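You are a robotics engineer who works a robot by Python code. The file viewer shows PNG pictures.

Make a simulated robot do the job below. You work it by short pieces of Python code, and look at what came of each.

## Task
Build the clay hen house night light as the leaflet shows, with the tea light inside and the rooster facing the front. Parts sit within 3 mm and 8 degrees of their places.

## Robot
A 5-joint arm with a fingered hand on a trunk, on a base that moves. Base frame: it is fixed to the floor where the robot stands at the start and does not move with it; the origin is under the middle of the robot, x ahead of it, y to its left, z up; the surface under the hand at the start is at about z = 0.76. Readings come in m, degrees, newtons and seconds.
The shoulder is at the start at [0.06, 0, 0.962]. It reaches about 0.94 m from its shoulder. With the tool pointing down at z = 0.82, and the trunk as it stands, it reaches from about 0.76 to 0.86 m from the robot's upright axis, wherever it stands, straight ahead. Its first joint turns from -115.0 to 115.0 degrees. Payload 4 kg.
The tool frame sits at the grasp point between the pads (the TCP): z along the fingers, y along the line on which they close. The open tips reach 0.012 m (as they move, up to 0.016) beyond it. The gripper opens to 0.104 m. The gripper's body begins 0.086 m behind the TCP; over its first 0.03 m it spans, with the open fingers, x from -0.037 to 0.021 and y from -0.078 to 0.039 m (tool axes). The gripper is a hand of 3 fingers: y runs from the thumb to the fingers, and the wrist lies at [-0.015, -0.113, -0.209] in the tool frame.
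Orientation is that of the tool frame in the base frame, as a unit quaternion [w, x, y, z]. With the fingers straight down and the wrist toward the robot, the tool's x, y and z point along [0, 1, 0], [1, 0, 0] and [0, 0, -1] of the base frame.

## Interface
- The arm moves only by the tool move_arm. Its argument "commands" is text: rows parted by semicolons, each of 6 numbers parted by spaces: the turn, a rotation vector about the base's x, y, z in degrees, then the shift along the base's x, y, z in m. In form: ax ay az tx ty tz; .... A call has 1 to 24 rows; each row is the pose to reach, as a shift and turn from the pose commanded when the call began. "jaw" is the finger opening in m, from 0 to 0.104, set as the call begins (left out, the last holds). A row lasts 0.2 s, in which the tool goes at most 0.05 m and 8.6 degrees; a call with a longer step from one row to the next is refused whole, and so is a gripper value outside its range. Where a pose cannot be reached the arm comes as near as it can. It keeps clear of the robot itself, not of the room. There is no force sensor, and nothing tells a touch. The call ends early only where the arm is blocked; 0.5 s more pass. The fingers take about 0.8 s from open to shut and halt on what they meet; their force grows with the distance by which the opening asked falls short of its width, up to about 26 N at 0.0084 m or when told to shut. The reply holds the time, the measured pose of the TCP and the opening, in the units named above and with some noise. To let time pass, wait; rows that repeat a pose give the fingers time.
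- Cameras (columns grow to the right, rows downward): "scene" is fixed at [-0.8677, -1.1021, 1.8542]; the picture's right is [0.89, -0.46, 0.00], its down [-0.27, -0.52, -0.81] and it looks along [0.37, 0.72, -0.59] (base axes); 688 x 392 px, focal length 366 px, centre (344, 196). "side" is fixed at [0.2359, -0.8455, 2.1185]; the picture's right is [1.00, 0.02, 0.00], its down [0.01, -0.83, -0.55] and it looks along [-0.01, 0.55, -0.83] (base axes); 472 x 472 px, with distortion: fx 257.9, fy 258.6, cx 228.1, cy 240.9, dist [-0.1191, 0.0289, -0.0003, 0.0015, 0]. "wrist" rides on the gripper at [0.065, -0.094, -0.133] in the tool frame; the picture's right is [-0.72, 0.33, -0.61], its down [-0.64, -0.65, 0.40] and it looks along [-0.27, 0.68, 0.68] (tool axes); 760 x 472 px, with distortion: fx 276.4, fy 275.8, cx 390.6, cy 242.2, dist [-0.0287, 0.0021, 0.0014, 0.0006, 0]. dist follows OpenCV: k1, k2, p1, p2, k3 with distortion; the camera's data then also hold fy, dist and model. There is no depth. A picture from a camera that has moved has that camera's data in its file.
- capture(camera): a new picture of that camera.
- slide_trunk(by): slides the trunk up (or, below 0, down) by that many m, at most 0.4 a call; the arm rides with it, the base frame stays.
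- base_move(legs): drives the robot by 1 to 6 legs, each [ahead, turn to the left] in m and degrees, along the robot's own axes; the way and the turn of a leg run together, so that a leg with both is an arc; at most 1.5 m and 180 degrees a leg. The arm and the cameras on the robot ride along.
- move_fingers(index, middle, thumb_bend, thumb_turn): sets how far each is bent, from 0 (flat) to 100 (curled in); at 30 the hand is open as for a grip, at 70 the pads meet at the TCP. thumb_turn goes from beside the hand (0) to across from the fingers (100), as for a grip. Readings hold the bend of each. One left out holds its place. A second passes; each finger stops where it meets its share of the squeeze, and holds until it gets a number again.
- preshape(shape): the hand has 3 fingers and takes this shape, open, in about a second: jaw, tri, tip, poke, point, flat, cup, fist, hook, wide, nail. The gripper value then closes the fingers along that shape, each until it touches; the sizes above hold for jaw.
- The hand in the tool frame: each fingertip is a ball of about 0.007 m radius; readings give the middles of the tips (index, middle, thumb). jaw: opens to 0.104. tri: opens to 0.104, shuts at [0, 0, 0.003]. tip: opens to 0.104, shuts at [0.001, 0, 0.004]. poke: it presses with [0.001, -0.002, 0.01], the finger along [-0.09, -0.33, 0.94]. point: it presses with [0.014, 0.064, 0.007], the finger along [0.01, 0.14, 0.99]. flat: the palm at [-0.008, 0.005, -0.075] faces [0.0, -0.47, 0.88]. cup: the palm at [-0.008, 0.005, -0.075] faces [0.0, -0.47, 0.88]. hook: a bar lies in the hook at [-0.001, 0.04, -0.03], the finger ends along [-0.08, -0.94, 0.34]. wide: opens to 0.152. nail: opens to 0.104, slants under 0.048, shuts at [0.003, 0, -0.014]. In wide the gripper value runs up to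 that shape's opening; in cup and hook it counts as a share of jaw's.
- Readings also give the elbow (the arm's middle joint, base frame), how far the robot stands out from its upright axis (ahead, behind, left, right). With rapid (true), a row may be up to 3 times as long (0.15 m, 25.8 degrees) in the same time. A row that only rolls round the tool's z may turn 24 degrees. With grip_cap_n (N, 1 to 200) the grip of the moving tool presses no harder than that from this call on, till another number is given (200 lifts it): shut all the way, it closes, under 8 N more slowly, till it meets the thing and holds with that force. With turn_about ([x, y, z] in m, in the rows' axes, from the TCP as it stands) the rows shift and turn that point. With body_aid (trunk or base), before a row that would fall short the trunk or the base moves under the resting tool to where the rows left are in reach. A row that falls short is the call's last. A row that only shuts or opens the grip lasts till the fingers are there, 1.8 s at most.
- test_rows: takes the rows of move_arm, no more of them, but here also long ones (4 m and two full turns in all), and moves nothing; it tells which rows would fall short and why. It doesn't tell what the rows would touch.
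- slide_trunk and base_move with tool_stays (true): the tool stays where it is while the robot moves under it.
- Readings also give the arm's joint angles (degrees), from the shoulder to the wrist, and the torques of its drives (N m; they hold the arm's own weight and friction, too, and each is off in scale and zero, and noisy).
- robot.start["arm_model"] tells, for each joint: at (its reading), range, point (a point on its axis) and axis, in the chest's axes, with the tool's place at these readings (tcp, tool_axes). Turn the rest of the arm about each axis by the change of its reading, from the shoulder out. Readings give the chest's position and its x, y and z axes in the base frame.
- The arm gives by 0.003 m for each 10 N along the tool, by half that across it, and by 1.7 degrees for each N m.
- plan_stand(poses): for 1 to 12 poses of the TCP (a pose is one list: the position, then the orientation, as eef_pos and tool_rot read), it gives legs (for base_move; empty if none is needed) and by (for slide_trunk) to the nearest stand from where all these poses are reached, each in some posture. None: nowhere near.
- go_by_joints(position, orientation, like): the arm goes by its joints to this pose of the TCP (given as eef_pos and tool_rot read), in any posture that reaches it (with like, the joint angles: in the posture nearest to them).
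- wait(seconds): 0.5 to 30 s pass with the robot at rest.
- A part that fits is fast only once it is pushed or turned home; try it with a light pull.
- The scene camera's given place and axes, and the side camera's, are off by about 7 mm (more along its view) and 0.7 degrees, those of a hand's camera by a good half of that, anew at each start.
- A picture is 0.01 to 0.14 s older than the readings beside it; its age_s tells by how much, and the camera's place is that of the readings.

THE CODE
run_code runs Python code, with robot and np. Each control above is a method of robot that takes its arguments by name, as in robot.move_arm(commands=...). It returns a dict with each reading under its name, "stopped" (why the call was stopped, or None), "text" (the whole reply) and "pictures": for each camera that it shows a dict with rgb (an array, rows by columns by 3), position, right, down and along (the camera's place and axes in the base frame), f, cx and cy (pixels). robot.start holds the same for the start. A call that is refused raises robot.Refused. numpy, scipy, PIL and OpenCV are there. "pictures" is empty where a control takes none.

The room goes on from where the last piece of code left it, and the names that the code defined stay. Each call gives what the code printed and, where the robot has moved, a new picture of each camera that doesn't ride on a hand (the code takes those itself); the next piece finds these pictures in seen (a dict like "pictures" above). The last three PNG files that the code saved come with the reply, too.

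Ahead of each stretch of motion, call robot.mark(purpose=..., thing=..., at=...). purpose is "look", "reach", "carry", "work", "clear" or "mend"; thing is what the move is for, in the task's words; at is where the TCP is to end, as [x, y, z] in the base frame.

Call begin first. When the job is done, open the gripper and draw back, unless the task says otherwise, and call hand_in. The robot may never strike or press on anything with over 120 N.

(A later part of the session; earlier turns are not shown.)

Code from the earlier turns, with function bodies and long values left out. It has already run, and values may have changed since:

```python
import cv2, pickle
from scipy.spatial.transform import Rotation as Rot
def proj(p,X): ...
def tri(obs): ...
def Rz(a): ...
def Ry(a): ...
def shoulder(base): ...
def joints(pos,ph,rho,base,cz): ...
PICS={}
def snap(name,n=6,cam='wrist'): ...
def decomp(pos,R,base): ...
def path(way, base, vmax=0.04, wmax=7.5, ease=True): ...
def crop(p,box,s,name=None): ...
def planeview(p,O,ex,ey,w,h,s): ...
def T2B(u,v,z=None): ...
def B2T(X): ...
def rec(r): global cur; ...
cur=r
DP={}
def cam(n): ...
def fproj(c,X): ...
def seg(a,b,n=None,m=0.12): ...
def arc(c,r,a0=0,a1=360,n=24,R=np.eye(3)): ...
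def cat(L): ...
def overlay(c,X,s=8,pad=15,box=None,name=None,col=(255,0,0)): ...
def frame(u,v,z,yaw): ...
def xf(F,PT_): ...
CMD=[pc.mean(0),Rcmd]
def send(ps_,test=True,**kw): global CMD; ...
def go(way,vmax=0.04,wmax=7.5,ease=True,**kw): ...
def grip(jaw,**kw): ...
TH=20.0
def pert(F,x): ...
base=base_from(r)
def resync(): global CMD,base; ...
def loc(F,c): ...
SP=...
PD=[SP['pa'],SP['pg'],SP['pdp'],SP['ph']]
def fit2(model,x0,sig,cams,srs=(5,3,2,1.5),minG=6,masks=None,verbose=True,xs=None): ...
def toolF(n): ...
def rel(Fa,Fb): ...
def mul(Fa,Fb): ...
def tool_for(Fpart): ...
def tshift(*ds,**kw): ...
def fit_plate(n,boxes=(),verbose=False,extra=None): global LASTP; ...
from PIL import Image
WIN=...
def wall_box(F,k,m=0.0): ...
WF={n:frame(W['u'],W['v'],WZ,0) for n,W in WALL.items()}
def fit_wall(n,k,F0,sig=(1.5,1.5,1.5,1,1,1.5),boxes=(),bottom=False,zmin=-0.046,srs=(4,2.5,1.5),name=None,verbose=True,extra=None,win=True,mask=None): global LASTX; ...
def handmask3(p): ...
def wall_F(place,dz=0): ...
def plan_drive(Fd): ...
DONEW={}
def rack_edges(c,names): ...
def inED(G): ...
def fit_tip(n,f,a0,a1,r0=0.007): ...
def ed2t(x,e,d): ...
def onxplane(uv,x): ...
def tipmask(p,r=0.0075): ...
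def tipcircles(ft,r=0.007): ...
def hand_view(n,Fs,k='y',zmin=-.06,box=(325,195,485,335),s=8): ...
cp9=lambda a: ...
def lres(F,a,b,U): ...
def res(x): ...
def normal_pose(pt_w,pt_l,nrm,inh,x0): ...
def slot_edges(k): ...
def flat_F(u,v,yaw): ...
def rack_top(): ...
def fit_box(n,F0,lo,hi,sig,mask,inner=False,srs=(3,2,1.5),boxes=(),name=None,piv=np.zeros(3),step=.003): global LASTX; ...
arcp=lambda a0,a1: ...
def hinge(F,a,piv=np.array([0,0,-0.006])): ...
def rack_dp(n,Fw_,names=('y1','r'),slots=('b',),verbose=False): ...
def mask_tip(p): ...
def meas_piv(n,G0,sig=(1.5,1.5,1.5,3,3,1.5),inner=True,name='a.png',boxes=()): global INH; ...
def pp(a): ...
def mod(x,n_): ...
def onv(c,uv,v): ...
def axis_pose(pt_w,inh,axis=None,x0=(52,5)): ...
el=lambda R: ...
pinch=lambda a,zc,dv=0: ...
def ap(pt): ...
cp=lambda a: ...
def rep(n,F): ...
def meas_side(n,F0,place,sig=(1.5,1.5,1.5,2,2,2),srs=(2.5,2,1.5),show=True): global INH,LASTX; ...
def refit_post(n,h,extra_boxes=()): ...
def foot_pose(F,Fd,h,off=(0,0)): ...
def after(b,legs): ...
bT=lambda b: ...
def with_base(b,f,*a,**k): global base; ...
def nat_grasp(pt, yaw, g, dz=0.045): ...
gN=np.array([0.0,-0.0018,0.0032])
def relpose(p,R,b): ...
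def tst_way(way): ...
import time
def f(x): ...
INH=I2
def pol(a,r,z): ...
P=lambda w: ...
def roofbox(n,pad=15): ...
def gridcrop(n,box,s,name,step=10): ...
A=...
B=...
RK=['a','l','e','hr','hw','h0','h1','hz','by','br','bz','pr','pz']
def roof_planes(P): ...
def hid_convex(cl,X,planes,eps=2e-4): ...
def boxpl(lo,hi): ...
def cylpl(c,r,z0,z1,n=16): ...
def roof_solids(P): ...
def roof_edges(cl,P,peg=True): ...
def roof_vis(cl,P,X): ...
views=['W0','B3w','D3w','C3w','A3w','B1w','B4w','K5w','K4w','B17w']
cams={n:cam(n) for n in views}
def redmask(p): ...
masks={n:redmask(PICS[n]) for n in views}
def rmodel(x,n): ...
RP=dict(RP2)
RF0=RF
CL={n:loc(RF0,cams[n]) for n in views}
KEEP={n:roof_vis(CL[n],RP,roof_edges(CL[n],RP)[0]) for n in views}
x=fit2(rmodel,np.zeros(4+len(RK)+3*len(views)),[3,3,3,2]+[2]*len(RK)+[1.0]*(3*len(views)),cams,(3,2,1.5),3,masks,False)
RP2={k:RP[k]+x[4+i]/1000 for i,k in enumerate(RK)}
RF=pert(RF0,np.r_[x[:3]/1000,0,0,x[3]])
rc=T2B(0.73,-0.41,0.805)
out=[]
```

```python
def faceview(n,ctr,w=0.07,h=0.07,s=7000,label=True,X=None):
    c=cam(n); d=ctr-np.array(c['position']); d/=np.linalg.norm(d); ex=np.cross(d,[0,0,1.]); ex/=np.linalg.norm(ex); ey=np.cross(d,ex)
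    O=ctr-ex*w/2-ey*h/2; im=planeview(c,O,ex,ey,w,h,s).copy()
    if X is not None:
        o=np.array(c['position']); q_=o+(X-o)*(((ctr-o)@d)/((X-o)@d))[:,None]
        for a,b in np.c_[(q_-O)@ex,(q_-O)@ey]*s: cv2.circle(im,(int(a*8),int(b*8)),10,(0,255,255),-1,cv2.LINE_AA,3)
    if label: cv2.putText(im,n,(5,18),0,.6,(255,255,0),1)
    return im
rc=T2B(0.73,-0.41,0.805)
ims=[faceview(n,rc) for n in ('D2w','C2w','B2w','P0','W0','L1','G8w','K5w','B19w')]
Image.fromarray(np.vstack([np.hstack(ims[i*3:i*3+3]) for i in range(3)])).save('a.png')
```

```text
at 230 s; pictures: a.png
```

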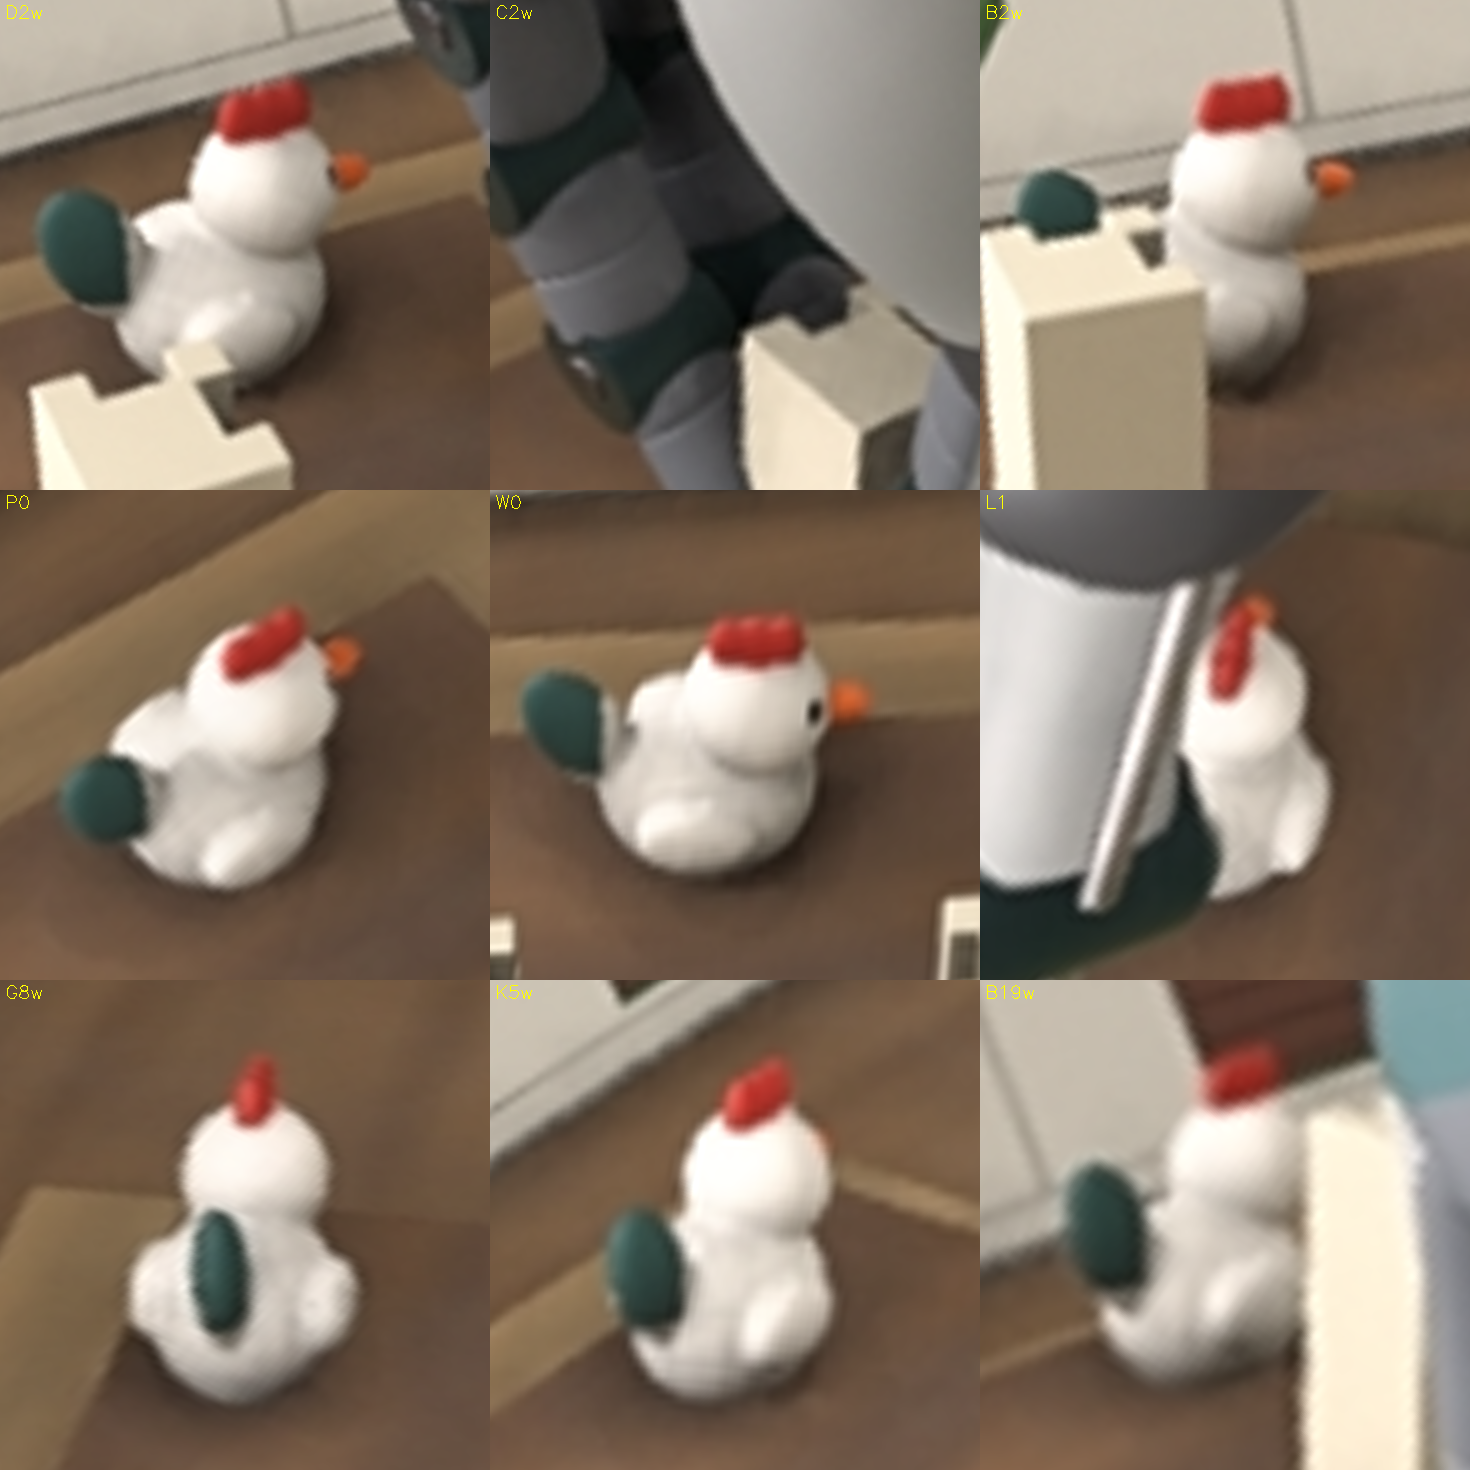

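```python
def ell_sil(cl,c,ax,R=np.eye(3),n=24):
    M=R*np.array(ax); o=np.linalg.solve(M,cl-c); d=np.linalg.norm(o); z=o/d; x=np.cross(z,[0,0,1.]); x/=np.linalg.norm(x); y=np.cross(z,x)
    t=np.linspace(0,2*np.pi,n,endpoint=False); r=np.sqrt(1-1/d**2)
    P=z/d+r*(np.outer(np.cos(t),x)+np.outer(np.sin(t),y)); T=(-np.outer(np.sin(t),x)+np.outer(np.cos(t),y))@M.T
    return c+P@M.T,T/np.linalg.norm(T,axis=1,keepdims=True)
def ell_cover(cl,X,c,ax,R=np.eye(3),g=1.0):
    M=R*np.array(ax)*g; o=np.linalg.solve(M,cl-c); d=np.linalg.solve(M,(X-cl).T).T; t=-(d@o)/(d*d).sum(1); return np.linalg.norm(o+d*t[:,None],axis=1)<1
# rooster frame: origin on the rack top under the body, x to the beak, z up (mm)
OK_=['bx','by','bz','bh','hx','hz','hr','tx','tz','ta','tb','tc','tt','wx','wy','wz','wa','wb','wc','cx','cz','cs','ca','cb','cc','kx','kz','ka','kb']
OP=dict(bx=15.5,by=13.5,bz=12.5,bh=12.5,hx=7,hz=29,hr=10.3,tx=-18,tz=22,ta=5.5,tb=3.8,tc=10,tt=-25,wx=-1,wy=12.5,wz=14,wa=8.5,wb=3.5,wc=6,cx=7,cz=41,cs=4,ca=3,cb=2.2,cc=4,kx=19.5,kz=29,ka=4,kb=2.6)
def roo_parts(P):
    E={'body':((0,0,P['bh']),(P['bx'],P['by'],P['bz']),np.eye(3)),'head':((P['hx'],0,P['hz']),(P['hr'],)*3,np.eye(3)),'tail':((P['tx'],0,P['tz']),(P['ta'],P['tb'],P['tc']),Ry(P['tt'])),'beak':((P['kx'],0,P['kz']),(P['ka'],P['kb'],P['kb']),np.eye(3))}
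    for s_ in(1,-1): E['wing%d'%s_]=((P['wx'],s_*P['wy'],P['wz']),(P['wa'],P['wb'],P['wc']),np.eye(3))
    for i in(-1,0,1): E['comb%d'%i]=((P['cx']+i*P['cs'],0,P['cz']),(P['ca'],P['cb'],P['cc']),np.eye(3))
    return {k:(np.array(c)/1000,np.array(a)/1000,R) for k,(c,a,R) in E.items()}
NP_={'body':36,'head':32,'tail':20,'beak':10}
def roo_edges(cl,P): return cat([ell_sil(cl,*e,n=NP_.get(k,14 if k[0]=='w' else 8)) for k,e in roo_parts(P).items()])
def roo_keep(cl,P):
    E=roo_parts(P); out=[]
    for k,e in E.items():
        X=ell_sil(cl,*e,n=NP_.get(k,14 if k[0]=='w' else 8))[0]; bad=X[:,2]<0.001
        for k2,e2 in E.items():
            if k2==k: continue
            white=lambda s:s in('body','head') or s[0]=='w'
            if not white(k) and white(k2) and np.linalg.norm(e[0]-cl)<np.linalg.norm(e2[0]-cl)-0.004:
                bad|=np.linalg.norm(np.linalg.solve(e2[2]*e2[1],(X-e2[0]).T),axis=0)<1.15
            else: bad|=ell_cover(cl,X,*e2,g=1.03)
        out.append(~bad)
    return np.concatenate(out)
ov=['D2w','D1w','P0','W0','G8w','K5w','K4w','D3w','B1w','A3w','D4w','H0w']
# start: head centre by triangulation
def fv2px(n,ctr,a,b,w=0.07,s=7000):
    c=cam(n); d=ctr-np.array(c['position']); d/=np.linalg.norm(d); ex=np.cross(d,[0,0,1.]); ex/=np.linalg.norm(ex); ey=np.cross(d,ex)
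    return proj(c,ctr+ex*(a/s-w/2)+ey*(b/s-w/2))
for nm,obs in {'head':[('D2w',262,185),('P0',261,205),('W0',265,208),('G8w',256,190),('K5w',267,197)],'tail':[('D2w',83,248),('P0',105,308),('W0',75,230),('G8w',220,290),('K5w',157,288)],'beak':[('D2w',350,172),('P0',342,167),('W0',358,212)],'comb':[('D2w',265,110),('P0',263,155),('W0',266,152),('G8w',256,112),('K5w',267,115)],'body':[('D2w',220,300),('P0',218,293),('W0',218,290),('G8w',240,330),('K5w',240,322)]}.items():
    X,e=tri([(cam(n),fv2px(n,rc,a,b)) for n,a,b in obs]); print(nm,B2T(X),np.array(e).ravel().round(1))
```

```text
head [ 0.7293 -0.4126  0.8133] [-1.7  1.1  0.1  0.4 -0.1  0.3  0.5 -0.6 -1.1 -1. ]
tail [ 0.7289 -0.386   0.8109] [-1.7  1.2 -0.1  0.5  0.1  0.3  0.8 -0.6 -1.4 -0.8]
beak [ 0.7279 -0.4255  0.8142] [-0.4  0.4  0.2  0.  -0.3 -0.4]
comb [ 0.7292 -0.4128  0.8257] [-2.   1.   0.2  0.2 -0.1  0.1  0.9 -0.8 -0.8 -0.6]
body [ 0.7302 -0.4062  0.7944] [-1.2  0.6  0.2  0.9  0.2  0.2  0.9 -0.7 -1.5 -0.3]
at 230 s; pictures: none, as the robot has not moved
```

```python
OF0=frame(0.7296,-0.4060,0.7851,-90)
OP.update(hx=6.7,hz=28.3,tx=-20,tz=25.5,kx=19.5,kz=28.5,cx=6.8,cz=40.5,bh=11.5,bz=12)
ocams={n:cam(n) for n in ov}
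def omask(p):
    f=p['f32']; post=(f[...,0]>150)&(f[...,0]-f[...,2]>28)&(f[...,0]-f[...,1]<22)
    post=cv2.morphologyEx(post.astype(np.uint8)*255,cv2.MORPH_OPEN,np.ones((4,4),np.uint8)); return cv2.dilate(post,np.ones((5,5),np.uint8))
omasks={n:omask(PICS[n]) for n in ov}
off0=np.zeros((len(ov),3))
for it in range(2):
    OCL={n:loc(OF0,ocams[n]) for n in ov}; OKEEP={n:roo_keep(OCL[n],OP) for n in ov}
    def omodel(x,n):
        P={k:OP[k]+x[4+i] for i,k in enumerate(OK_)}; F=pert(OF0,np.r_[x[:3]/1000,0,0,x[3]]); j=4+len(OK_)+3*ov.index(n)
        X,T=roo_edges(OCL[n],P); X,T=xf(F,(X[OKEEP[n]],T[OKEEP[n]])); return X-x[j:j+3]/1000,T
    xs=np.r_[np.zeros(4+len(OK_)),off0.ravel()]
    x=fit2(omodel,np.zeros(len(xs)),[2,2,.01,2]+[8 if k=='tt' else 1.5 for k in OK_]+[1.0]*(3*len(ov)),ocams,(3,2,1.5) if it==0 else (1.5,1.5),5,omasks,False,xs=xs)
    XX={n:omodel(x,n)[0] for n in ov}
    OP={k:OP[k]+x[4+i] for i,k in enumerate(OK_)}; OF0=pert(OF0,np.r_[x[:3]/1000,0,0,x[3]]); off0=x[4+len(OK_):].reshape(-1,3)
print(B2T(OF0[0]),Rot.from_matrix(Rz(-TH)@OF0[1]).as_rotvec(degrees=True),{k:round(float(v),1) for k,v in OP.items()}); print(off0.round(1))
ims=[faceview(n,rc,X=XX[n]) for n in ov[:9]]
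Image.fromarray(np.vstack([np.hstack(ims[i*3:i*3+3]) for i in range(3)])).save('a.png')
```

```text
[ 0.7295 -0.4052  0.7851] [  0.       0.     -89.4159] {'bx': 15.6, 'by': 13.2, 'bz': 13.7, 'bh': 11.3, 'hx': 7.0, 'hz': 28.1, 'hr': 10.0, 'tx': -18.3, 'tz': 24.5, 'ta': 6.2, 'tb': 4.3, 'tc': 10.3, 'tt': -15.8, 'wx': -2.0, 'wy': 12.6, 'wz': 13.3, 'wa': 8.1, 'wb': 2.8, 'wc': 5.7, 'cx': 7.2, 'cz': 40.0, 'cs': 3.0, 'ca': 3.5, 'cb': 2.2, 'cc': 4.9, 'kx': 19.9, 'kz': 26.6, 'ka': 3.2, 'kb': 2.5}
[[-0.4  0.4 -1.5]
 [-0.5  0.1 -0.7]
 [ 0.2  0.2 -0.3]
 [ 0.   0.7 -0.4]
 [ 0.6 -0.1  0.8]
 [ 1.5  0.6  0.6]
 [ 0.6  0.3  1.5]
 [-0.3 -1.1  0.5]
 [-0.8 -0.2 -0.4]
 [-0.8  0.3 -0.8]
 [-0.4 -0.5  0.4]
 [ 0.2 -0.6  1. ]]
at 230 s; pictures: a.png
```

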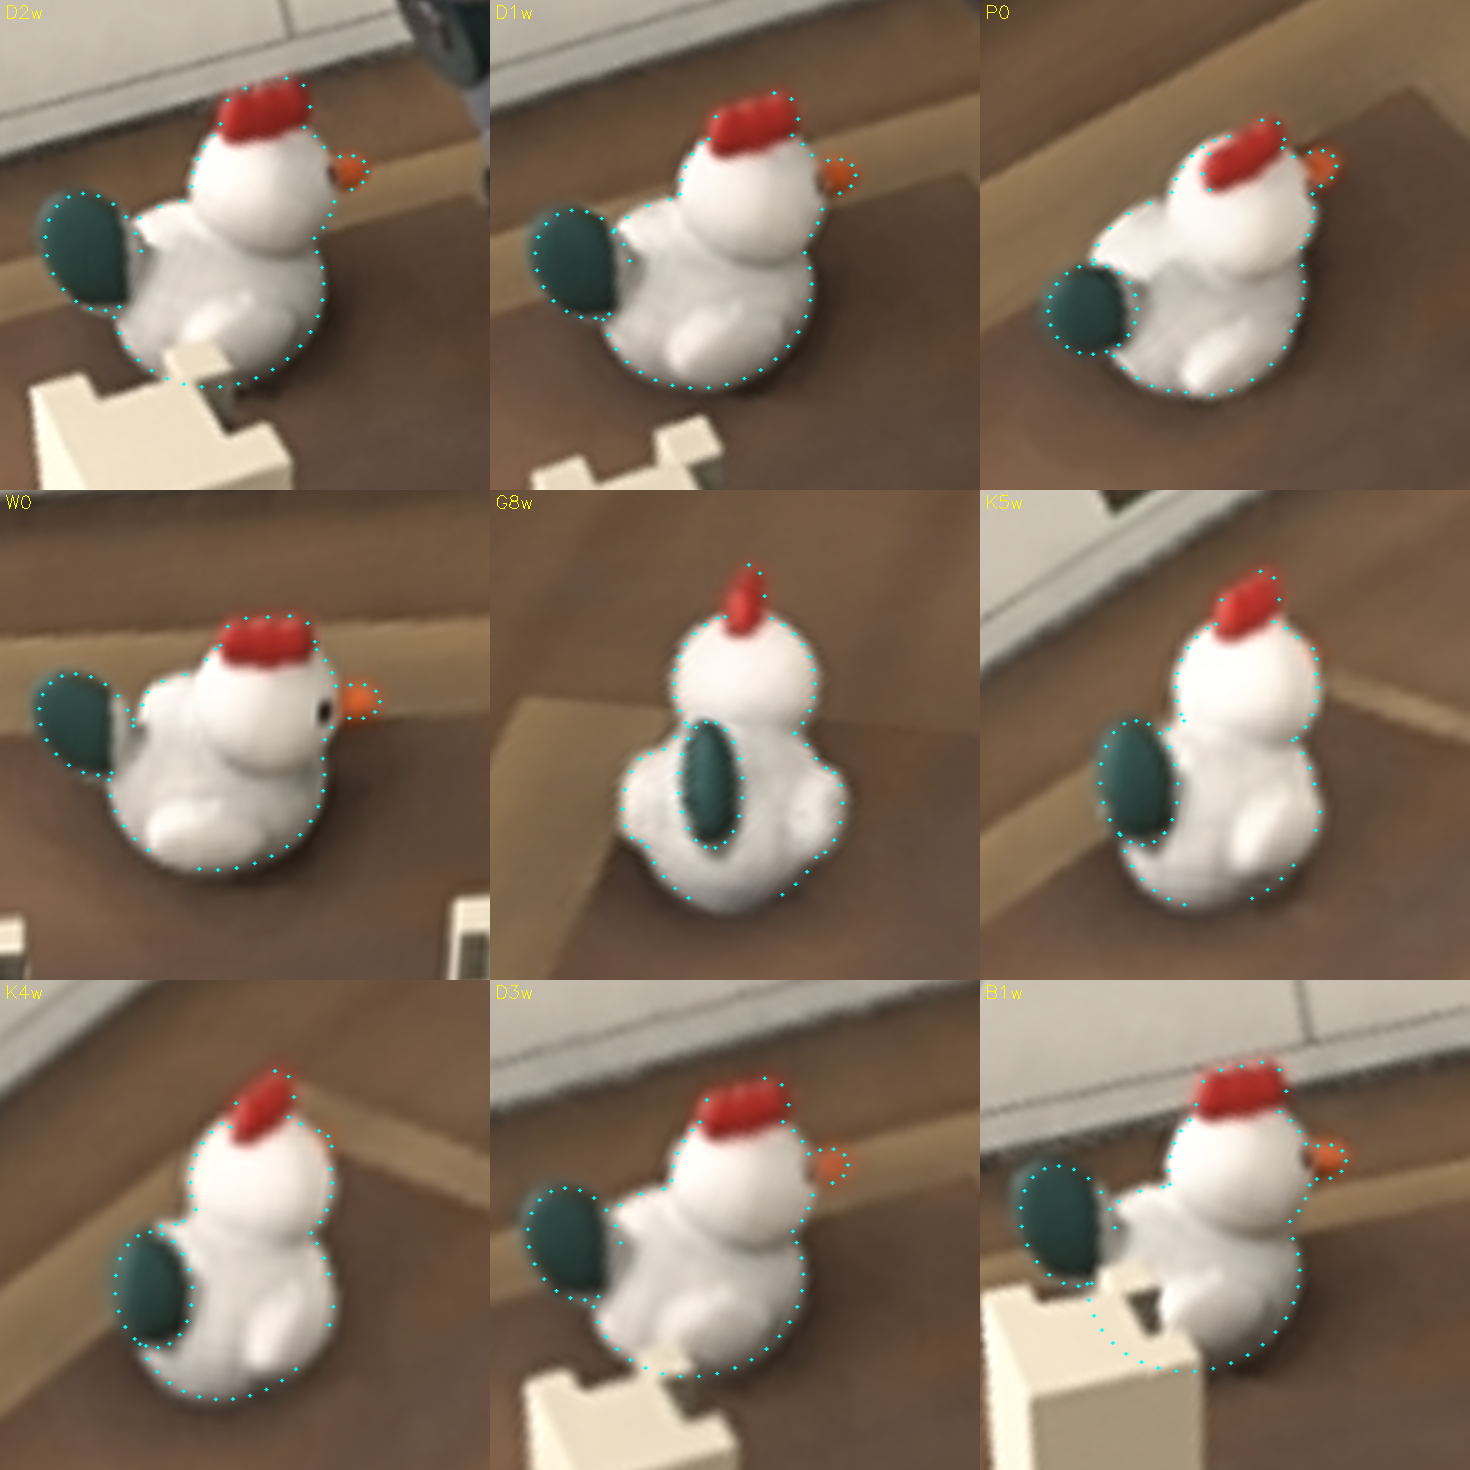

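```python
RP=dict(RP2); OF=OF0
print('gN' in globals() and gN, B2T(WF['r'][0]), Rot.from_matrix(Rz(-TH)@WF['r'][1]).as_rotvec(degrees=True))
tg=np.array([0.103,-0.038]); d=tg-B2T(base[:2]); hd=np.degrees(np.arctan2(d[1],d[0])); legs=[[0,round(float(hd+TH-base[2]),2)],[round(float(np.linalg.norm(d)),4),0]]
b1=after(base,legs); print(legs,bT(b1))
Fr=WF['r']; yawr=np.degrees(np.arctan2(Fr[1][1,0],Fr[1][0,0])); 
if abs((yawr-TH+180)%360-180)>90: Fr=(Fr[0],Fr[1]@Rz(180)); yawr=np.degrees(np.arctan2(Fr[1][1,0],Fr[1][0,0]))
pos,ph,rho,R=with_base(b1,nat_grasp,Fr[0]+[0,0,-0.0075],yawr,gN); print(B2T(pos),ph,rho,joints(pos,ph,rho,b1,0.962).round(1))
inh=rel((pos,R),Fr); print('tips',((np.array([[0.006,0.007,0.004],[-0.011,0.007,0.004],[0,-0.008,0.003]])-inh[0])@inh[1]*1000).round(1))
I0=INH; INH=inh; with_base(b1,plan_drive,wall_F('front',0.0)); INH=I0
```

```text
[ 0.     -0.0018  0.0032] [ 0.581  -0.0112  0.8327] [0. 0. 0.]
[[0, -52.32], [0.5381, 0]] [  0.103  -0.038 -87.86 ]
[ 0.5826 -0.0116  0.8285] 48.41694334826743 10.336076284291924 [-95.6  12.2 130.6  -4.4  10.3]
tips [[  8.8   6.   -7. ]
 [  8.8 -10.9  -9. ]
 [ -6.2   0.   -7.7]]
drive 0.1717 base after [ 0.1094 -0.2096] az 7.8 ph,rho 48.4 10.3 J [-96.  -2. 145.  -5.  10.]
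at 230 s; pictures: none, as the robot has not moved
```

```python
tg=np.array([0.088,-0.040]); d=tg-B2T(base[:2]); hd=np.degrees(np.arctan2(d[1],d[0])); legs=[[0,round(float(hd+TH-base[2]),2)],[round(float(np.linalg.norm(d)),4),0]]
b1=after(base,legs); print(legs,bT(b1))
pos,ph,rho,R=with_base(b1,nat_grasp,Fr[0]+[0,0,-0.0075],yawr,gN); print(B2T(pos),ph,rho,joints(pos,ph,rho,b1,0.962).round(1))
inh=rel((pos,R),Fr); I0=INH; INH=inh; with_base(b1,plan_drive,wall_F('front',0.0)); INH=I0
pp_,Rp_=relpose(pos+[0,0,0.058],R,b1); print(B2T(pp_),decomp(pp_,Rp_,base))
az0,ph0,rho0=decomp(*CMD,base); Sx=shoulder(base); ae=np.degrees(np.arctan2(*(pp_[:2]-Sx)[::-1]))-TH; re=np.linalg.norm(pp_[:2]-Sx); print(ae,re)
way=[pol(-56,0.68,0.925)+[ph0+1,rho0-5],pol(-30,0.52,0.925)+[ph0+3,30],pol(0,0.48,0.915)+[46,20],pol(30,0.485,0.90)+[47.5,14],list(pp_)+[ph,rho]]
ps=path([list(CMD[0])+[ph0,rho0]]+way,base,0.0495,8.5,False); print(len(ps)); print(np.array([B2T(p[0]) for p in ps]).round(3))
```

```text
[[0, -53.92], [0.5397, 0]] [  0.088  -0.04  -89.46 ]
[ 0.5826 -0.0116  0.8285] 48.42051702459896 10.296526285710733 [-97.2  14.4 127.4  -3.4  10.3]
drive 0.1723 base after [ 0.0896 -0.2123] az 7.8 ph,rho 48.4 10.3 J [-97.   1. 141.  -4.  10.]
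[0.3512 0.9161 0.8865] (np.float64(81.65840814393933), np.float64(48.419980002270705), np.float64(10.295756103607289))
64.06510972815009 0.5018604897093536
26
[[ 0.518 -0.187  0.91 ]
 [ 0.511 -0.141  0.921]
 [ 0.513 -0.093  0.925]
 [ 0.521 -0.045  0.925]
 [ 0.532  0.002  0.925]
 [ 0.544  0.049  0.925]
 [ 0.556  0.096  0.925]
 [ 0.568  0.143  0.925]
 [ 0.579  0.19   0.925]
 [ 0.588  0.237  0.925]
 [ 0.596  0.285  0.924]
 [ 0.603  0.333  0.922]
 [ 0.608  0.381  0.919]
 [ 0.611  0.429  0.917]
 [ 0.611  0.478  0.914]
 [ 0.608  0.526  0.912]
 [ 0.6    0.573  0.909]
 [ 0.588  0.62   0.906]
 [ 0.572  0.666  0.903]
 [ 0.551  0.709  0.9  ]
 [ 0.525  0.75   0.897]
 [ 0.496  0.789  0.895]
 [ 0.463  0.825  0.892]
 [ 0.429  0.858  0.89 ]
 [ 0.391  0.889  0.888]
 [ 0.351  0.916  0.886]]
at 230 s; pictures: none, as the robot has not moved
```

```python
way=[pol(-56,0.68,0.925)+[ph0+1,rho0-5],pol(-30,0.51,0.925)+[ph0+3,30],pol(0,0.46,0.92)+[46,20],pol(25,0.465,0.915)+[47.5,14],pol(46,0.48,0.91)+[48.4,11]]
ps=path([list(CMD[0])+[ph0,rho0]]+way,base,0.048,8.3,True); print(len(ps))
robot.mark(purpose='reach',thing='red wall',at=[float(x) for x in pos])
send(ps,jaw=0.026)
rec(robot.base_move(legs=legs)); time.sleep(0.5); resync()
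snap('M0w',3); crop(PICS['M0w'],(0,0,760,472),1.8,'a.png')
pos,ph,rho,R=nat_grasp(Fr[0]+[0,0,-0.0075],yawr,gN); print(B2T(pos),ph,rho,joints(pos,ph,rho,base,0.962).round(1))
```

```text
24
t 235.5 pos [0.1618, 0.9215, 0.909] q [-0.051, 0.303, 0.95, 0.054] w 0.0271 bend [60.0, 60.0, 59.0, 100.0] J [-78.9, 2.0, 0.0, 126.9, 0.0, 9.4, 11.1] tau [-0.04, -8.98, -0.58, -9.95, -0.02, -1.09, 0.29] base [-0.0923, 0.4951, -15.7] chest [-0.093, 0.498, 0.9621]  
 rows 24 meas-cmd mm [ 2.7  1.7 -1.3] [ 1.8  1.2 -1. ] deg [ 0.14 -0.13 -0.05] tips [[0.0056, 0.0196, 0.0041], [-0.0109, 0.0196, 0.0049], [-0.0002, -0.0211, 0.0027]]
t 240.9 pos [0.5846, 0.0315, 0.9092] q [-0.021, 0.703, 0.708, 0.071] w 0.0271 bend [60.0, 60.0, 59.0, 100.0] J [-78.9, 2.1, 0.0, 126.7, 0.0, 9.5, 11.1] tau [-0.23, -8.65, -0.14, -9.69, -0.02, -0.93, 0.14] base [0.0936, -0.0087, -69.7] chest [0.0908, -0.0091, 0.9617]  
base [ 0.0822 -0.0396] -89.88 cmd [ 0.5601 -0.1696  0.9097] off plane [-0.11 -0.02 -0.03]
[ 0.5826 -0.0116  0.8285] 48.43560784702796 10.127768624117182 [-97.5  15.2 126.2  -2.9  10.1]
at 241 s; pictures: scene, side, a.png
```

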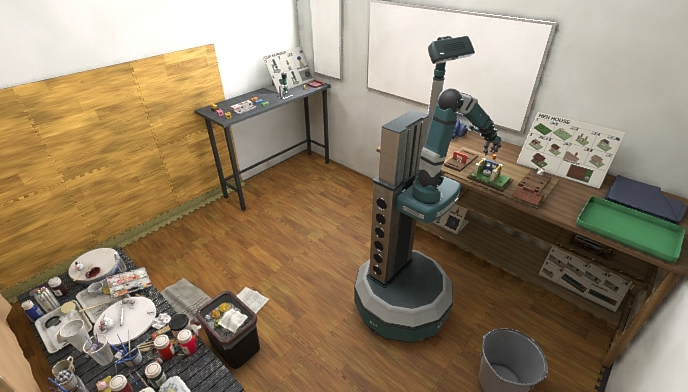

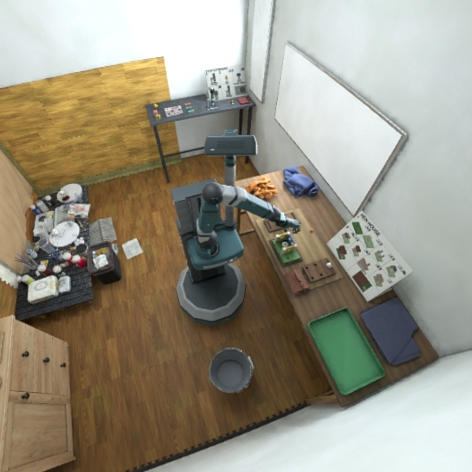

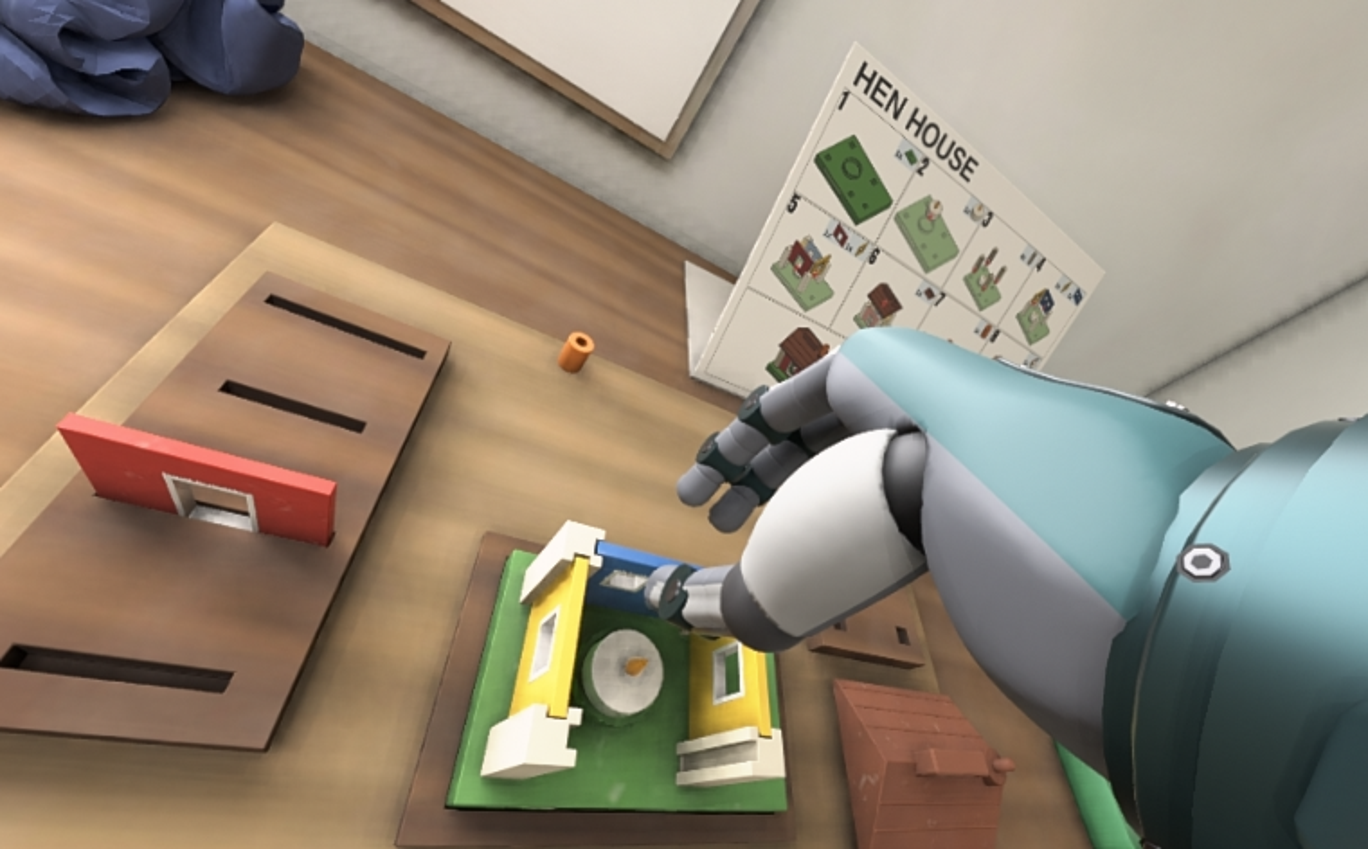

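```python
n='M0w'; wb=[wall_box(G,kk,.0005) for kk,G in DONEW.values()]
fit_plate(n,wb,True); P=LASTP
F=fit_wall(n,'r',Fr,sig=(1,1,.3,.7,.7,.7),srs=(3,2,1.5),zmin=-0.046,mask=handmask3(PICS[n])); G=rel(Fr,F); print((G[0]*1000).round(2),Rot.from_matrix(G[1]).as_rotvec(degrees=True).round(2))
overlay(cam(n),np.vstack([LASTX,P]),name='a.png',s=5,col=(0,255,255));
print(WIN)
```

```text
fit [-0.5419  0.9838 -0.5246 -0.1612 -0.048   0.0289]  sd [0.1005 0.1132 0.197  0.064  0.0616 0.0332] n 168 med px 0.18
 fit [-0.5798  0.2904 -0.1852 -0.2388 -0.0788  0.1463]  sd [0.1047 0.1296 0.2528 0.3621 0.2514 0.1492] n 75 med px 0.19
[-0.45  0.47 -0.19] [-0.25  0.01  0.15]
a.png (16, 215, 451, 465) 3
{'y': [(0, 0.0129, -0.0105, -0.0365, 'tblr')], 'r': [(0, 0.014, -0.0154, -0.056, 'tlr')], 'b': [(0.016, 0.01, -0.011, -0.031, 'tblr'), (-0.016, 0.01, -0.011, -0.031, 'tblr')]}
at 241 s; pictures: a.png
```

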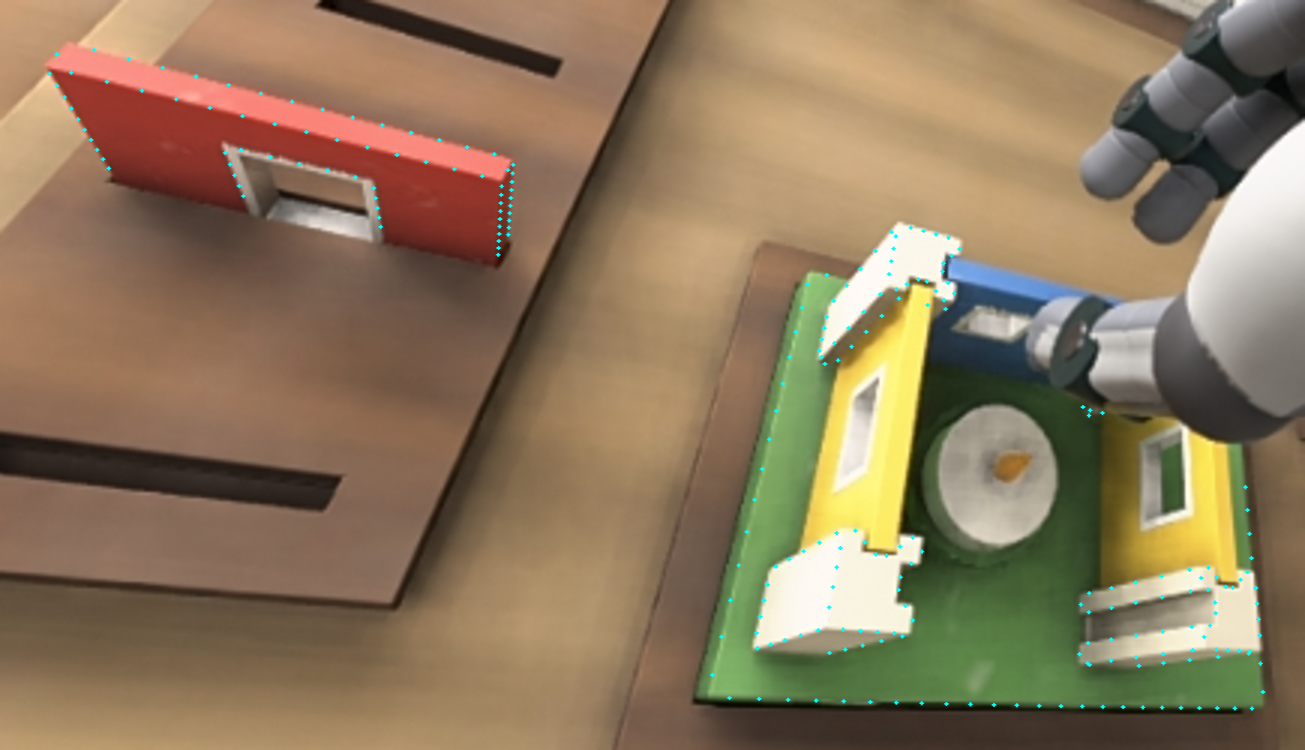

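```python
Fr=(Fr[0]*.4+F[0]*.6,Fr[1])
for h in ('FL','FR'): refit_post('M0w',h)
dl=toolF('M0w')[0]-CMD[0]; print('true-cmd',(dl*1000).round(1))
pos,ph,rho,R=nat_grasp(Fr[0]+[0,0,-0.0075],yawr,gN); pc=pos-dl*0.6
way=[list(pc+T2B(-0.005,-0.035,0.058))+[ph,rho],list(pc+[0,0,0.026])+[ph,rho],list(pc)+[ph,rho]]
go(way,vmax=0.035)
n='M1w'; snap(n,3); DP[n]=DP['M0w']*0.6
F=fit_wall(n,'r',Fr,sig=(1.5,1.5,1.5,.5,.5,.5),srs=(4,2.5,1.5),zmin=-0.046,mask=handmask3(PICS[n]),name='a.png'); G=rel(toolF(n),F)
print('tips in wall',((np.array(cur['fingertips'])-G[0])@G[1]*1000).round(1),'closing point',((gN-G[0])@G[1]*1000).round(1))
```

```text
FL foot [-36.3   45.76  -0.01] top [-36.14  45.83  61.44] [-0.07  0.15 -0.13]
FR foot [-36.03 -47.03  -0.01] top [-35.96 -46.75  61.43] [-0.26  0.06 -0.26]
true-cmd [ 1.2 -0.2 -2.2]
t 243.5 pos [0.5487, 0.1885, 0.8282] q [-0.027, 0.574, 0.816, 0.063] w 0.0271 bend [60.0, 60.0, 59.0, 100.0] J [-97.4, 14.8, 0.0, 126.8, 0.0, -3.3, 10.0] tau [0.6, -11.27, -0.55, -8.11, 0.03, -0.95, 0.15] base [0.0934, -0.0083, -69.7] chest [0.0897, -0.0079, 0.962]  
 rows 7 meas-cmd mm [ 0.  -0.1 -2.1] [-1.6 -0.1 -1.5] deg [-0.04 -0.19  0.06] tips [[0.0056, 0.0196, 0.0041], [-0.0109, 0.0196, 0.0049], [-0.0002, -0.0211, 0.0027]]
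 fit [ 0.9634  0.8255 -0.1703 -0.3817 -0.0265 -0.1705]  sd [0.4817 0.132  0.6065 0.2474 0.3837 0.2742] n 49 med px 0.08
a.png (271, 216, 442, 354) 8
tips in wall [[ 19.4   6.1  -7. ]
 [ 19.6 -10.2  -9.8]
 [-21.2   0.3  -9.4]] closing point [-1.9  0.5 -8.4]
at 243 s; pictures: scene, side, a.png
```

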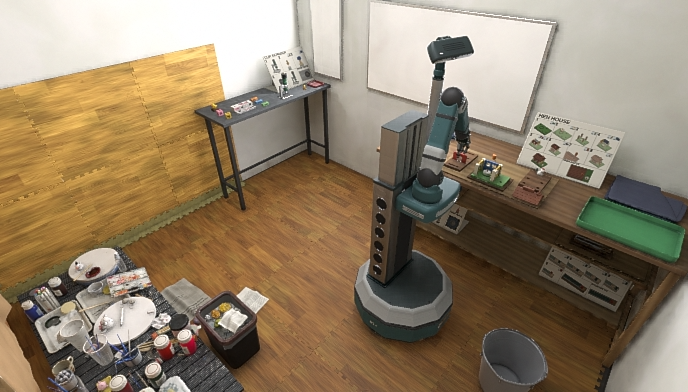

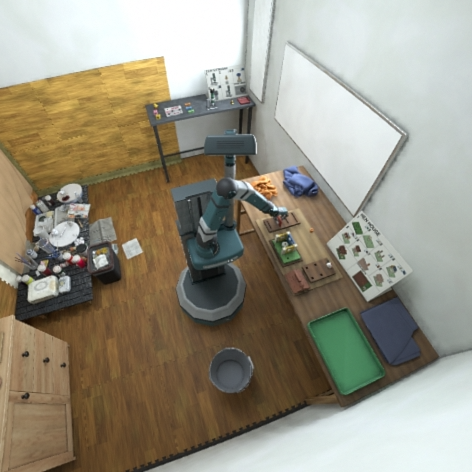

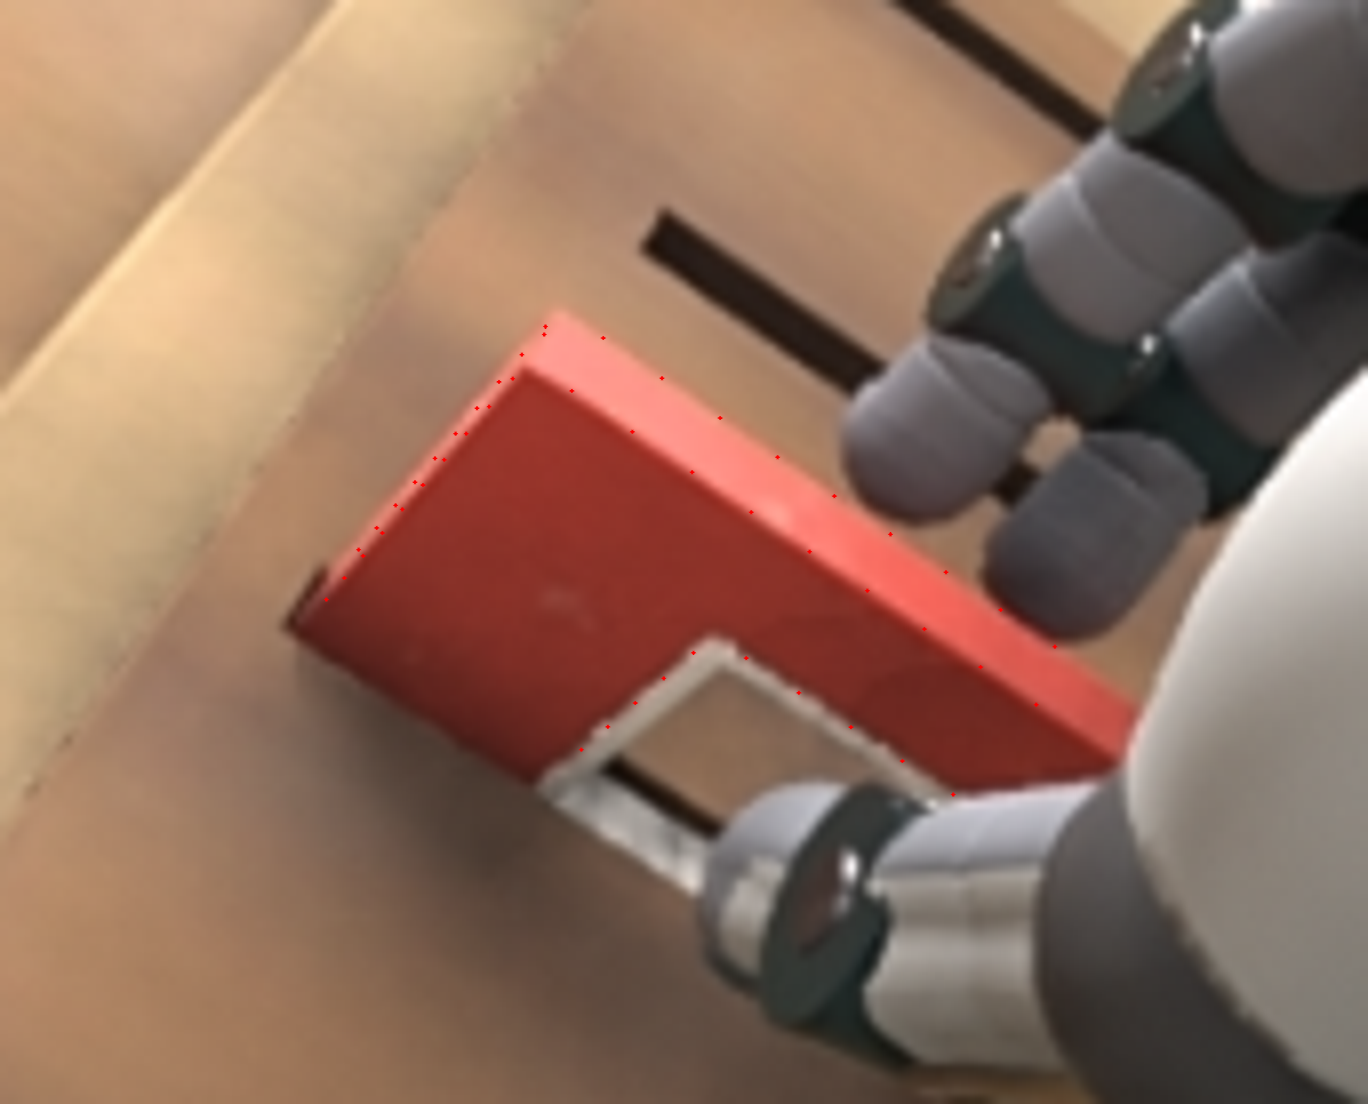

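```python
tshift([1.6,0,0.7],jaw=0.016)
grip(0.0,grip_cap_n=200)
n='M2w'; snap(n,3); DP[n]=DP['M0w']*0.6
F=fit_wall(n,'r',F,sig=(1.5,1.5,1.5,1,1,1),srs=(4,2.5,1.5),zmin=-0.046,mask=handmask3(PICS[n]),name='a.png'); INH=rel(toolF(n),F)
print('tips in wall',((np.array(cur['fingertips'])-INH[0])@INH[1]*1000).round(1),B2T(F[0]),Rot.from_matrix(Rz(-TH)@F[1]).as_rotvec(degrees=True))
```

```text
t 244.1 pos [0.5509, 0.1901, 0.8302] q [-0.026, 0.575, 0.815, 0.063] w 0.019 bend [64.0, 64.0, 63.0, 100.0] J [-97.4, 14.9, 0.0, 126.3, 0.0, -2.9, 10.0] tau [0.25, -11.22, -0.54, -8.2, -0.02, -1.0, 0.14] base [0.0934, -0.0083, -69.7] chest [0.0898, -0.0079, 0.962]  
 rows 1 meas-cmd mm [ 1.7  0.4 -0.8] [-0.9  0.9 -0.2] deg [ 0.06 -0.24  0.  ] tips [[0.0059, 0.0168, 0.0043], [-0.0109, 0.0146, 0.0041], [-0.0006, -0.0169, 0.003]]
t 245.2 pos [0.5507, 0.1901, 0.8299] q [-0.026, 0.575, 0.815, 0.063] w 0.0014 bend [70.0, 70.0, 68.0, 100.0] J [-97.4, 14.9, 0.0, 126.3, 0.0, -2.9, 10.0] tau [0.78, -10.92, -0.01, -8.63, 0.03, -1.24, 0.14] base [0.0934, -0.0083, -69.7] chest [0.0899, -0.0078, 0.962]  
 rows 1 meas-cmd mm [ 1.6  0.5 -1.2] [-1.1  0.9 -0.5] deg [ 0.05 -0.23  0.01] tips [[0.0065, 0.0061, 0.0036], [-0.0105, 0.0064, 0.0035], [-0.0003, -0.0089, 0.0029]]
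 fit [ 1.1793  0.6708  0.7353 -0.2341 -0.2686 -1.0858]  sd [0.5324 0.1984 0.6761 0.402  0.7382 0.4045] n 45 med px 0.19
a.png (269, 218, 442, 390) 6
tips in wall [[ 7.7  6.9 -6.5]
 [ 8.4 -9.9 -8.5]
 [-7.1 -0.1 -7.8]] [ 0.5833 -0.0102  0.8332] [-0.6783 -0.0636 -1.2571]
at 245 s; pictures: scene, side, a.png
```

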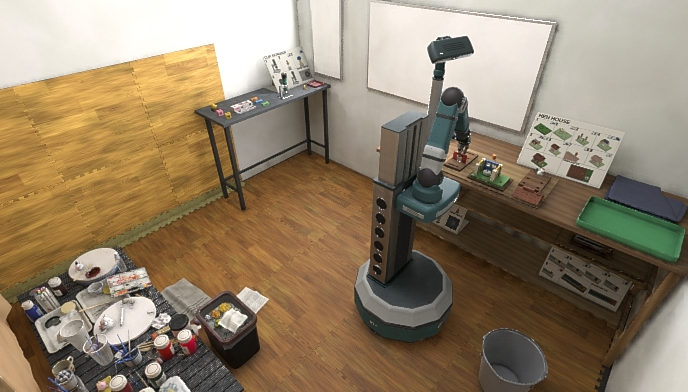

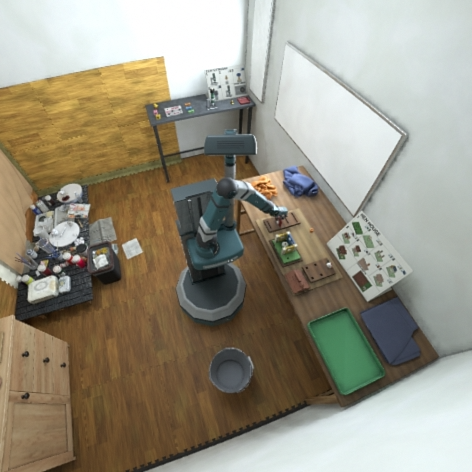

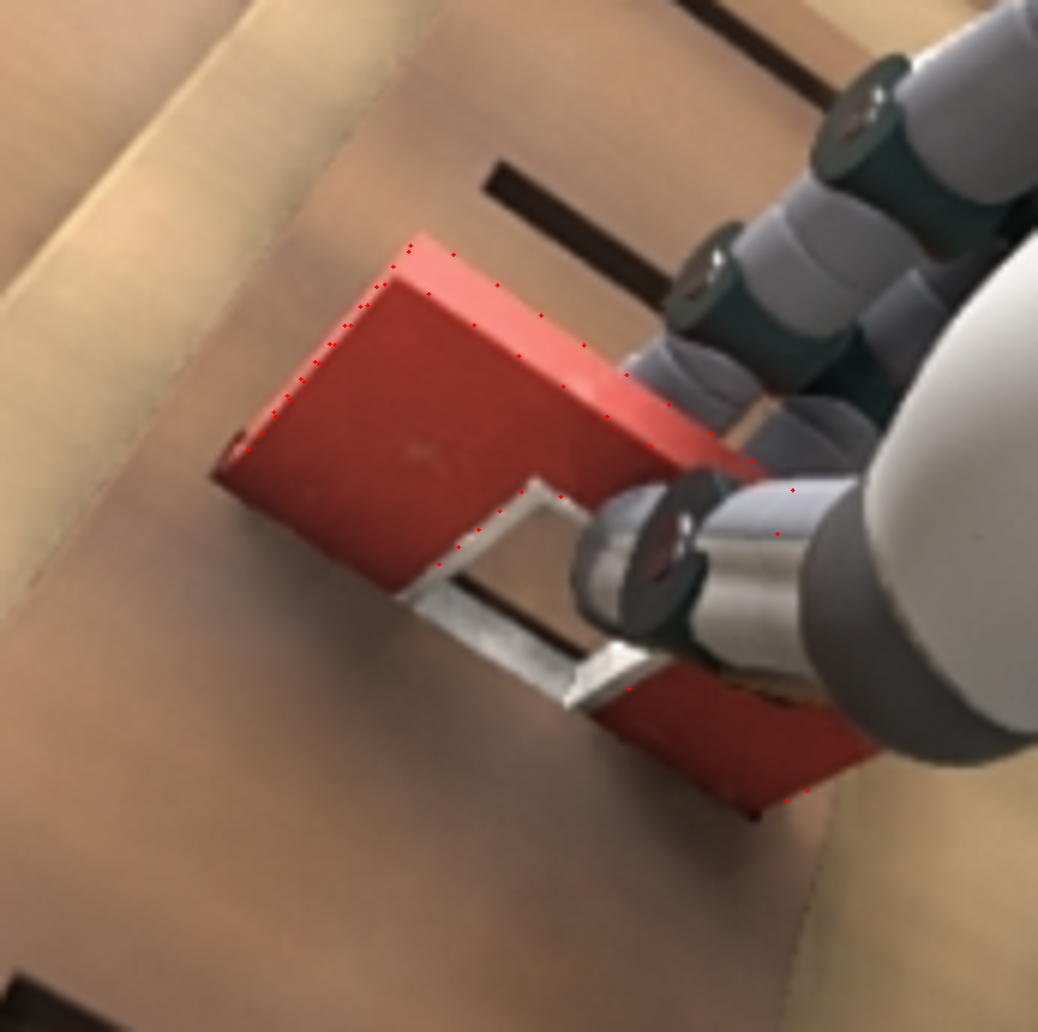

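```python
Fd=wall_F('front',PD[3]+0.022); print(Rot.from_matrix(Fd[1].T@F[1]).as_rotvec(degrees=True))
d,w=plan_drive(Fd); az0,ph0,rho0=decomp(*CMD,base); print(B2T(np.array(w[:3])),w[3:],ph0,rho0)
robot.mark(purpose='carry',thing='red wall',at=[float(x) for x in tool_for(wall_F('front'))[0]])
R0=CMD[1]; p0=CMD[0].copy()
ps=[(p0+[0,0,z],R0) for z in (0.005,0.014)]
ps+=path([list(p0+[0,0,.014])+[ph0,rho0],list(p0+[0,0,.045]+T2B(-.004,0,0))+[ph0,rho0],list(np.array(w[:3])+T2B(.03,.004,-.008))+[ph0,rho0],w[:3]+[ph0,rho0]],base,0.033,7,True)
send(ps)
n='M3w'; snap(n,3); DP[n]=DP['M0w']*0.6
F=fit_wall(n,'r',mul(toolF(n),INH),sig=(1,1,1,1.5,1.5,1.5),bottom=True,mask=handmask3(PICS[n]),srs=(4,2.5,1.5),name='a.png'); INH=rel(toolF(n),F)
print('tips in wall',((np.array(cur['fingertips'])-INH[0])@INH[1]*1000).round(1),B2T(F[0]),Rot.from_matrix(Rz(-TH)@F[1]).as_rotvec(degrees=True))
plan_drive(Fd)
```

```text
[-0.6783 -0.0635 -1.2768]
drive 0.1873 base after [ 0.0826 -0.2269] az 9.6 ph,rho 48.2 10.9 J [-99.  -8. 134.  12.  11.]
[ 0.5042 -0.0069  0.9289] [np.float64(48.18865348714791), np.float64(10.946184732291703)] 48.43065081982361 10.16994396177822
t 247.1 pos [0.4751, 0.167, 0.9288] q [-0.028, 0.56, 0.825, 0.064] w 0.0001 bend [70.0, 70.0, 69.0, 100.0] J [-99.4, -8.4, 0.0, 134.2, 0.0, 12.4, 10.1] tau [0.73, -6.01, -0.39, -10.54, -0.01, -0.96, 0.22] base [0.0934, -0.0083, -69.7] chest [0.0897, -0.0079, 0.962]  
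 rows 7 meas-cmd mm [ 0.6  0.6 -0.6] [-1.   1.1 -0.1] deg [-0.   -0.27  0.06] tips [[0.0046, 0.0071, 0.0035], [-0.0083, 0.0057, 0.0046], [0.0009, -0.0087, 0.0016]]
 fit [ 1.2554  0.5982  0.5911  0.2167  3.1522 -0.8279]  sd [0.3357 0.1412 0.4176 0.2093 0.1492 0.1708] n 60 med px 0.12
a.png (262, 215, 441, 396) 6
tips in wall [[ 7.7  4.9 -6.9]
 [ 7.  -7.9 -9.5]
 [-8.1  0.5 -7.4]] [ 0.5047 -0.0056  0.9327] [ 0.5533  2.7951 -0.0763]
drive 0.1777 base after [ 0.0826 -0.2173] az 8.5 ph,rho 45.5 8.4 J [-98.  -9. 137.   8.   8.]
at 247 s; pictures: scene, side, a.png
```

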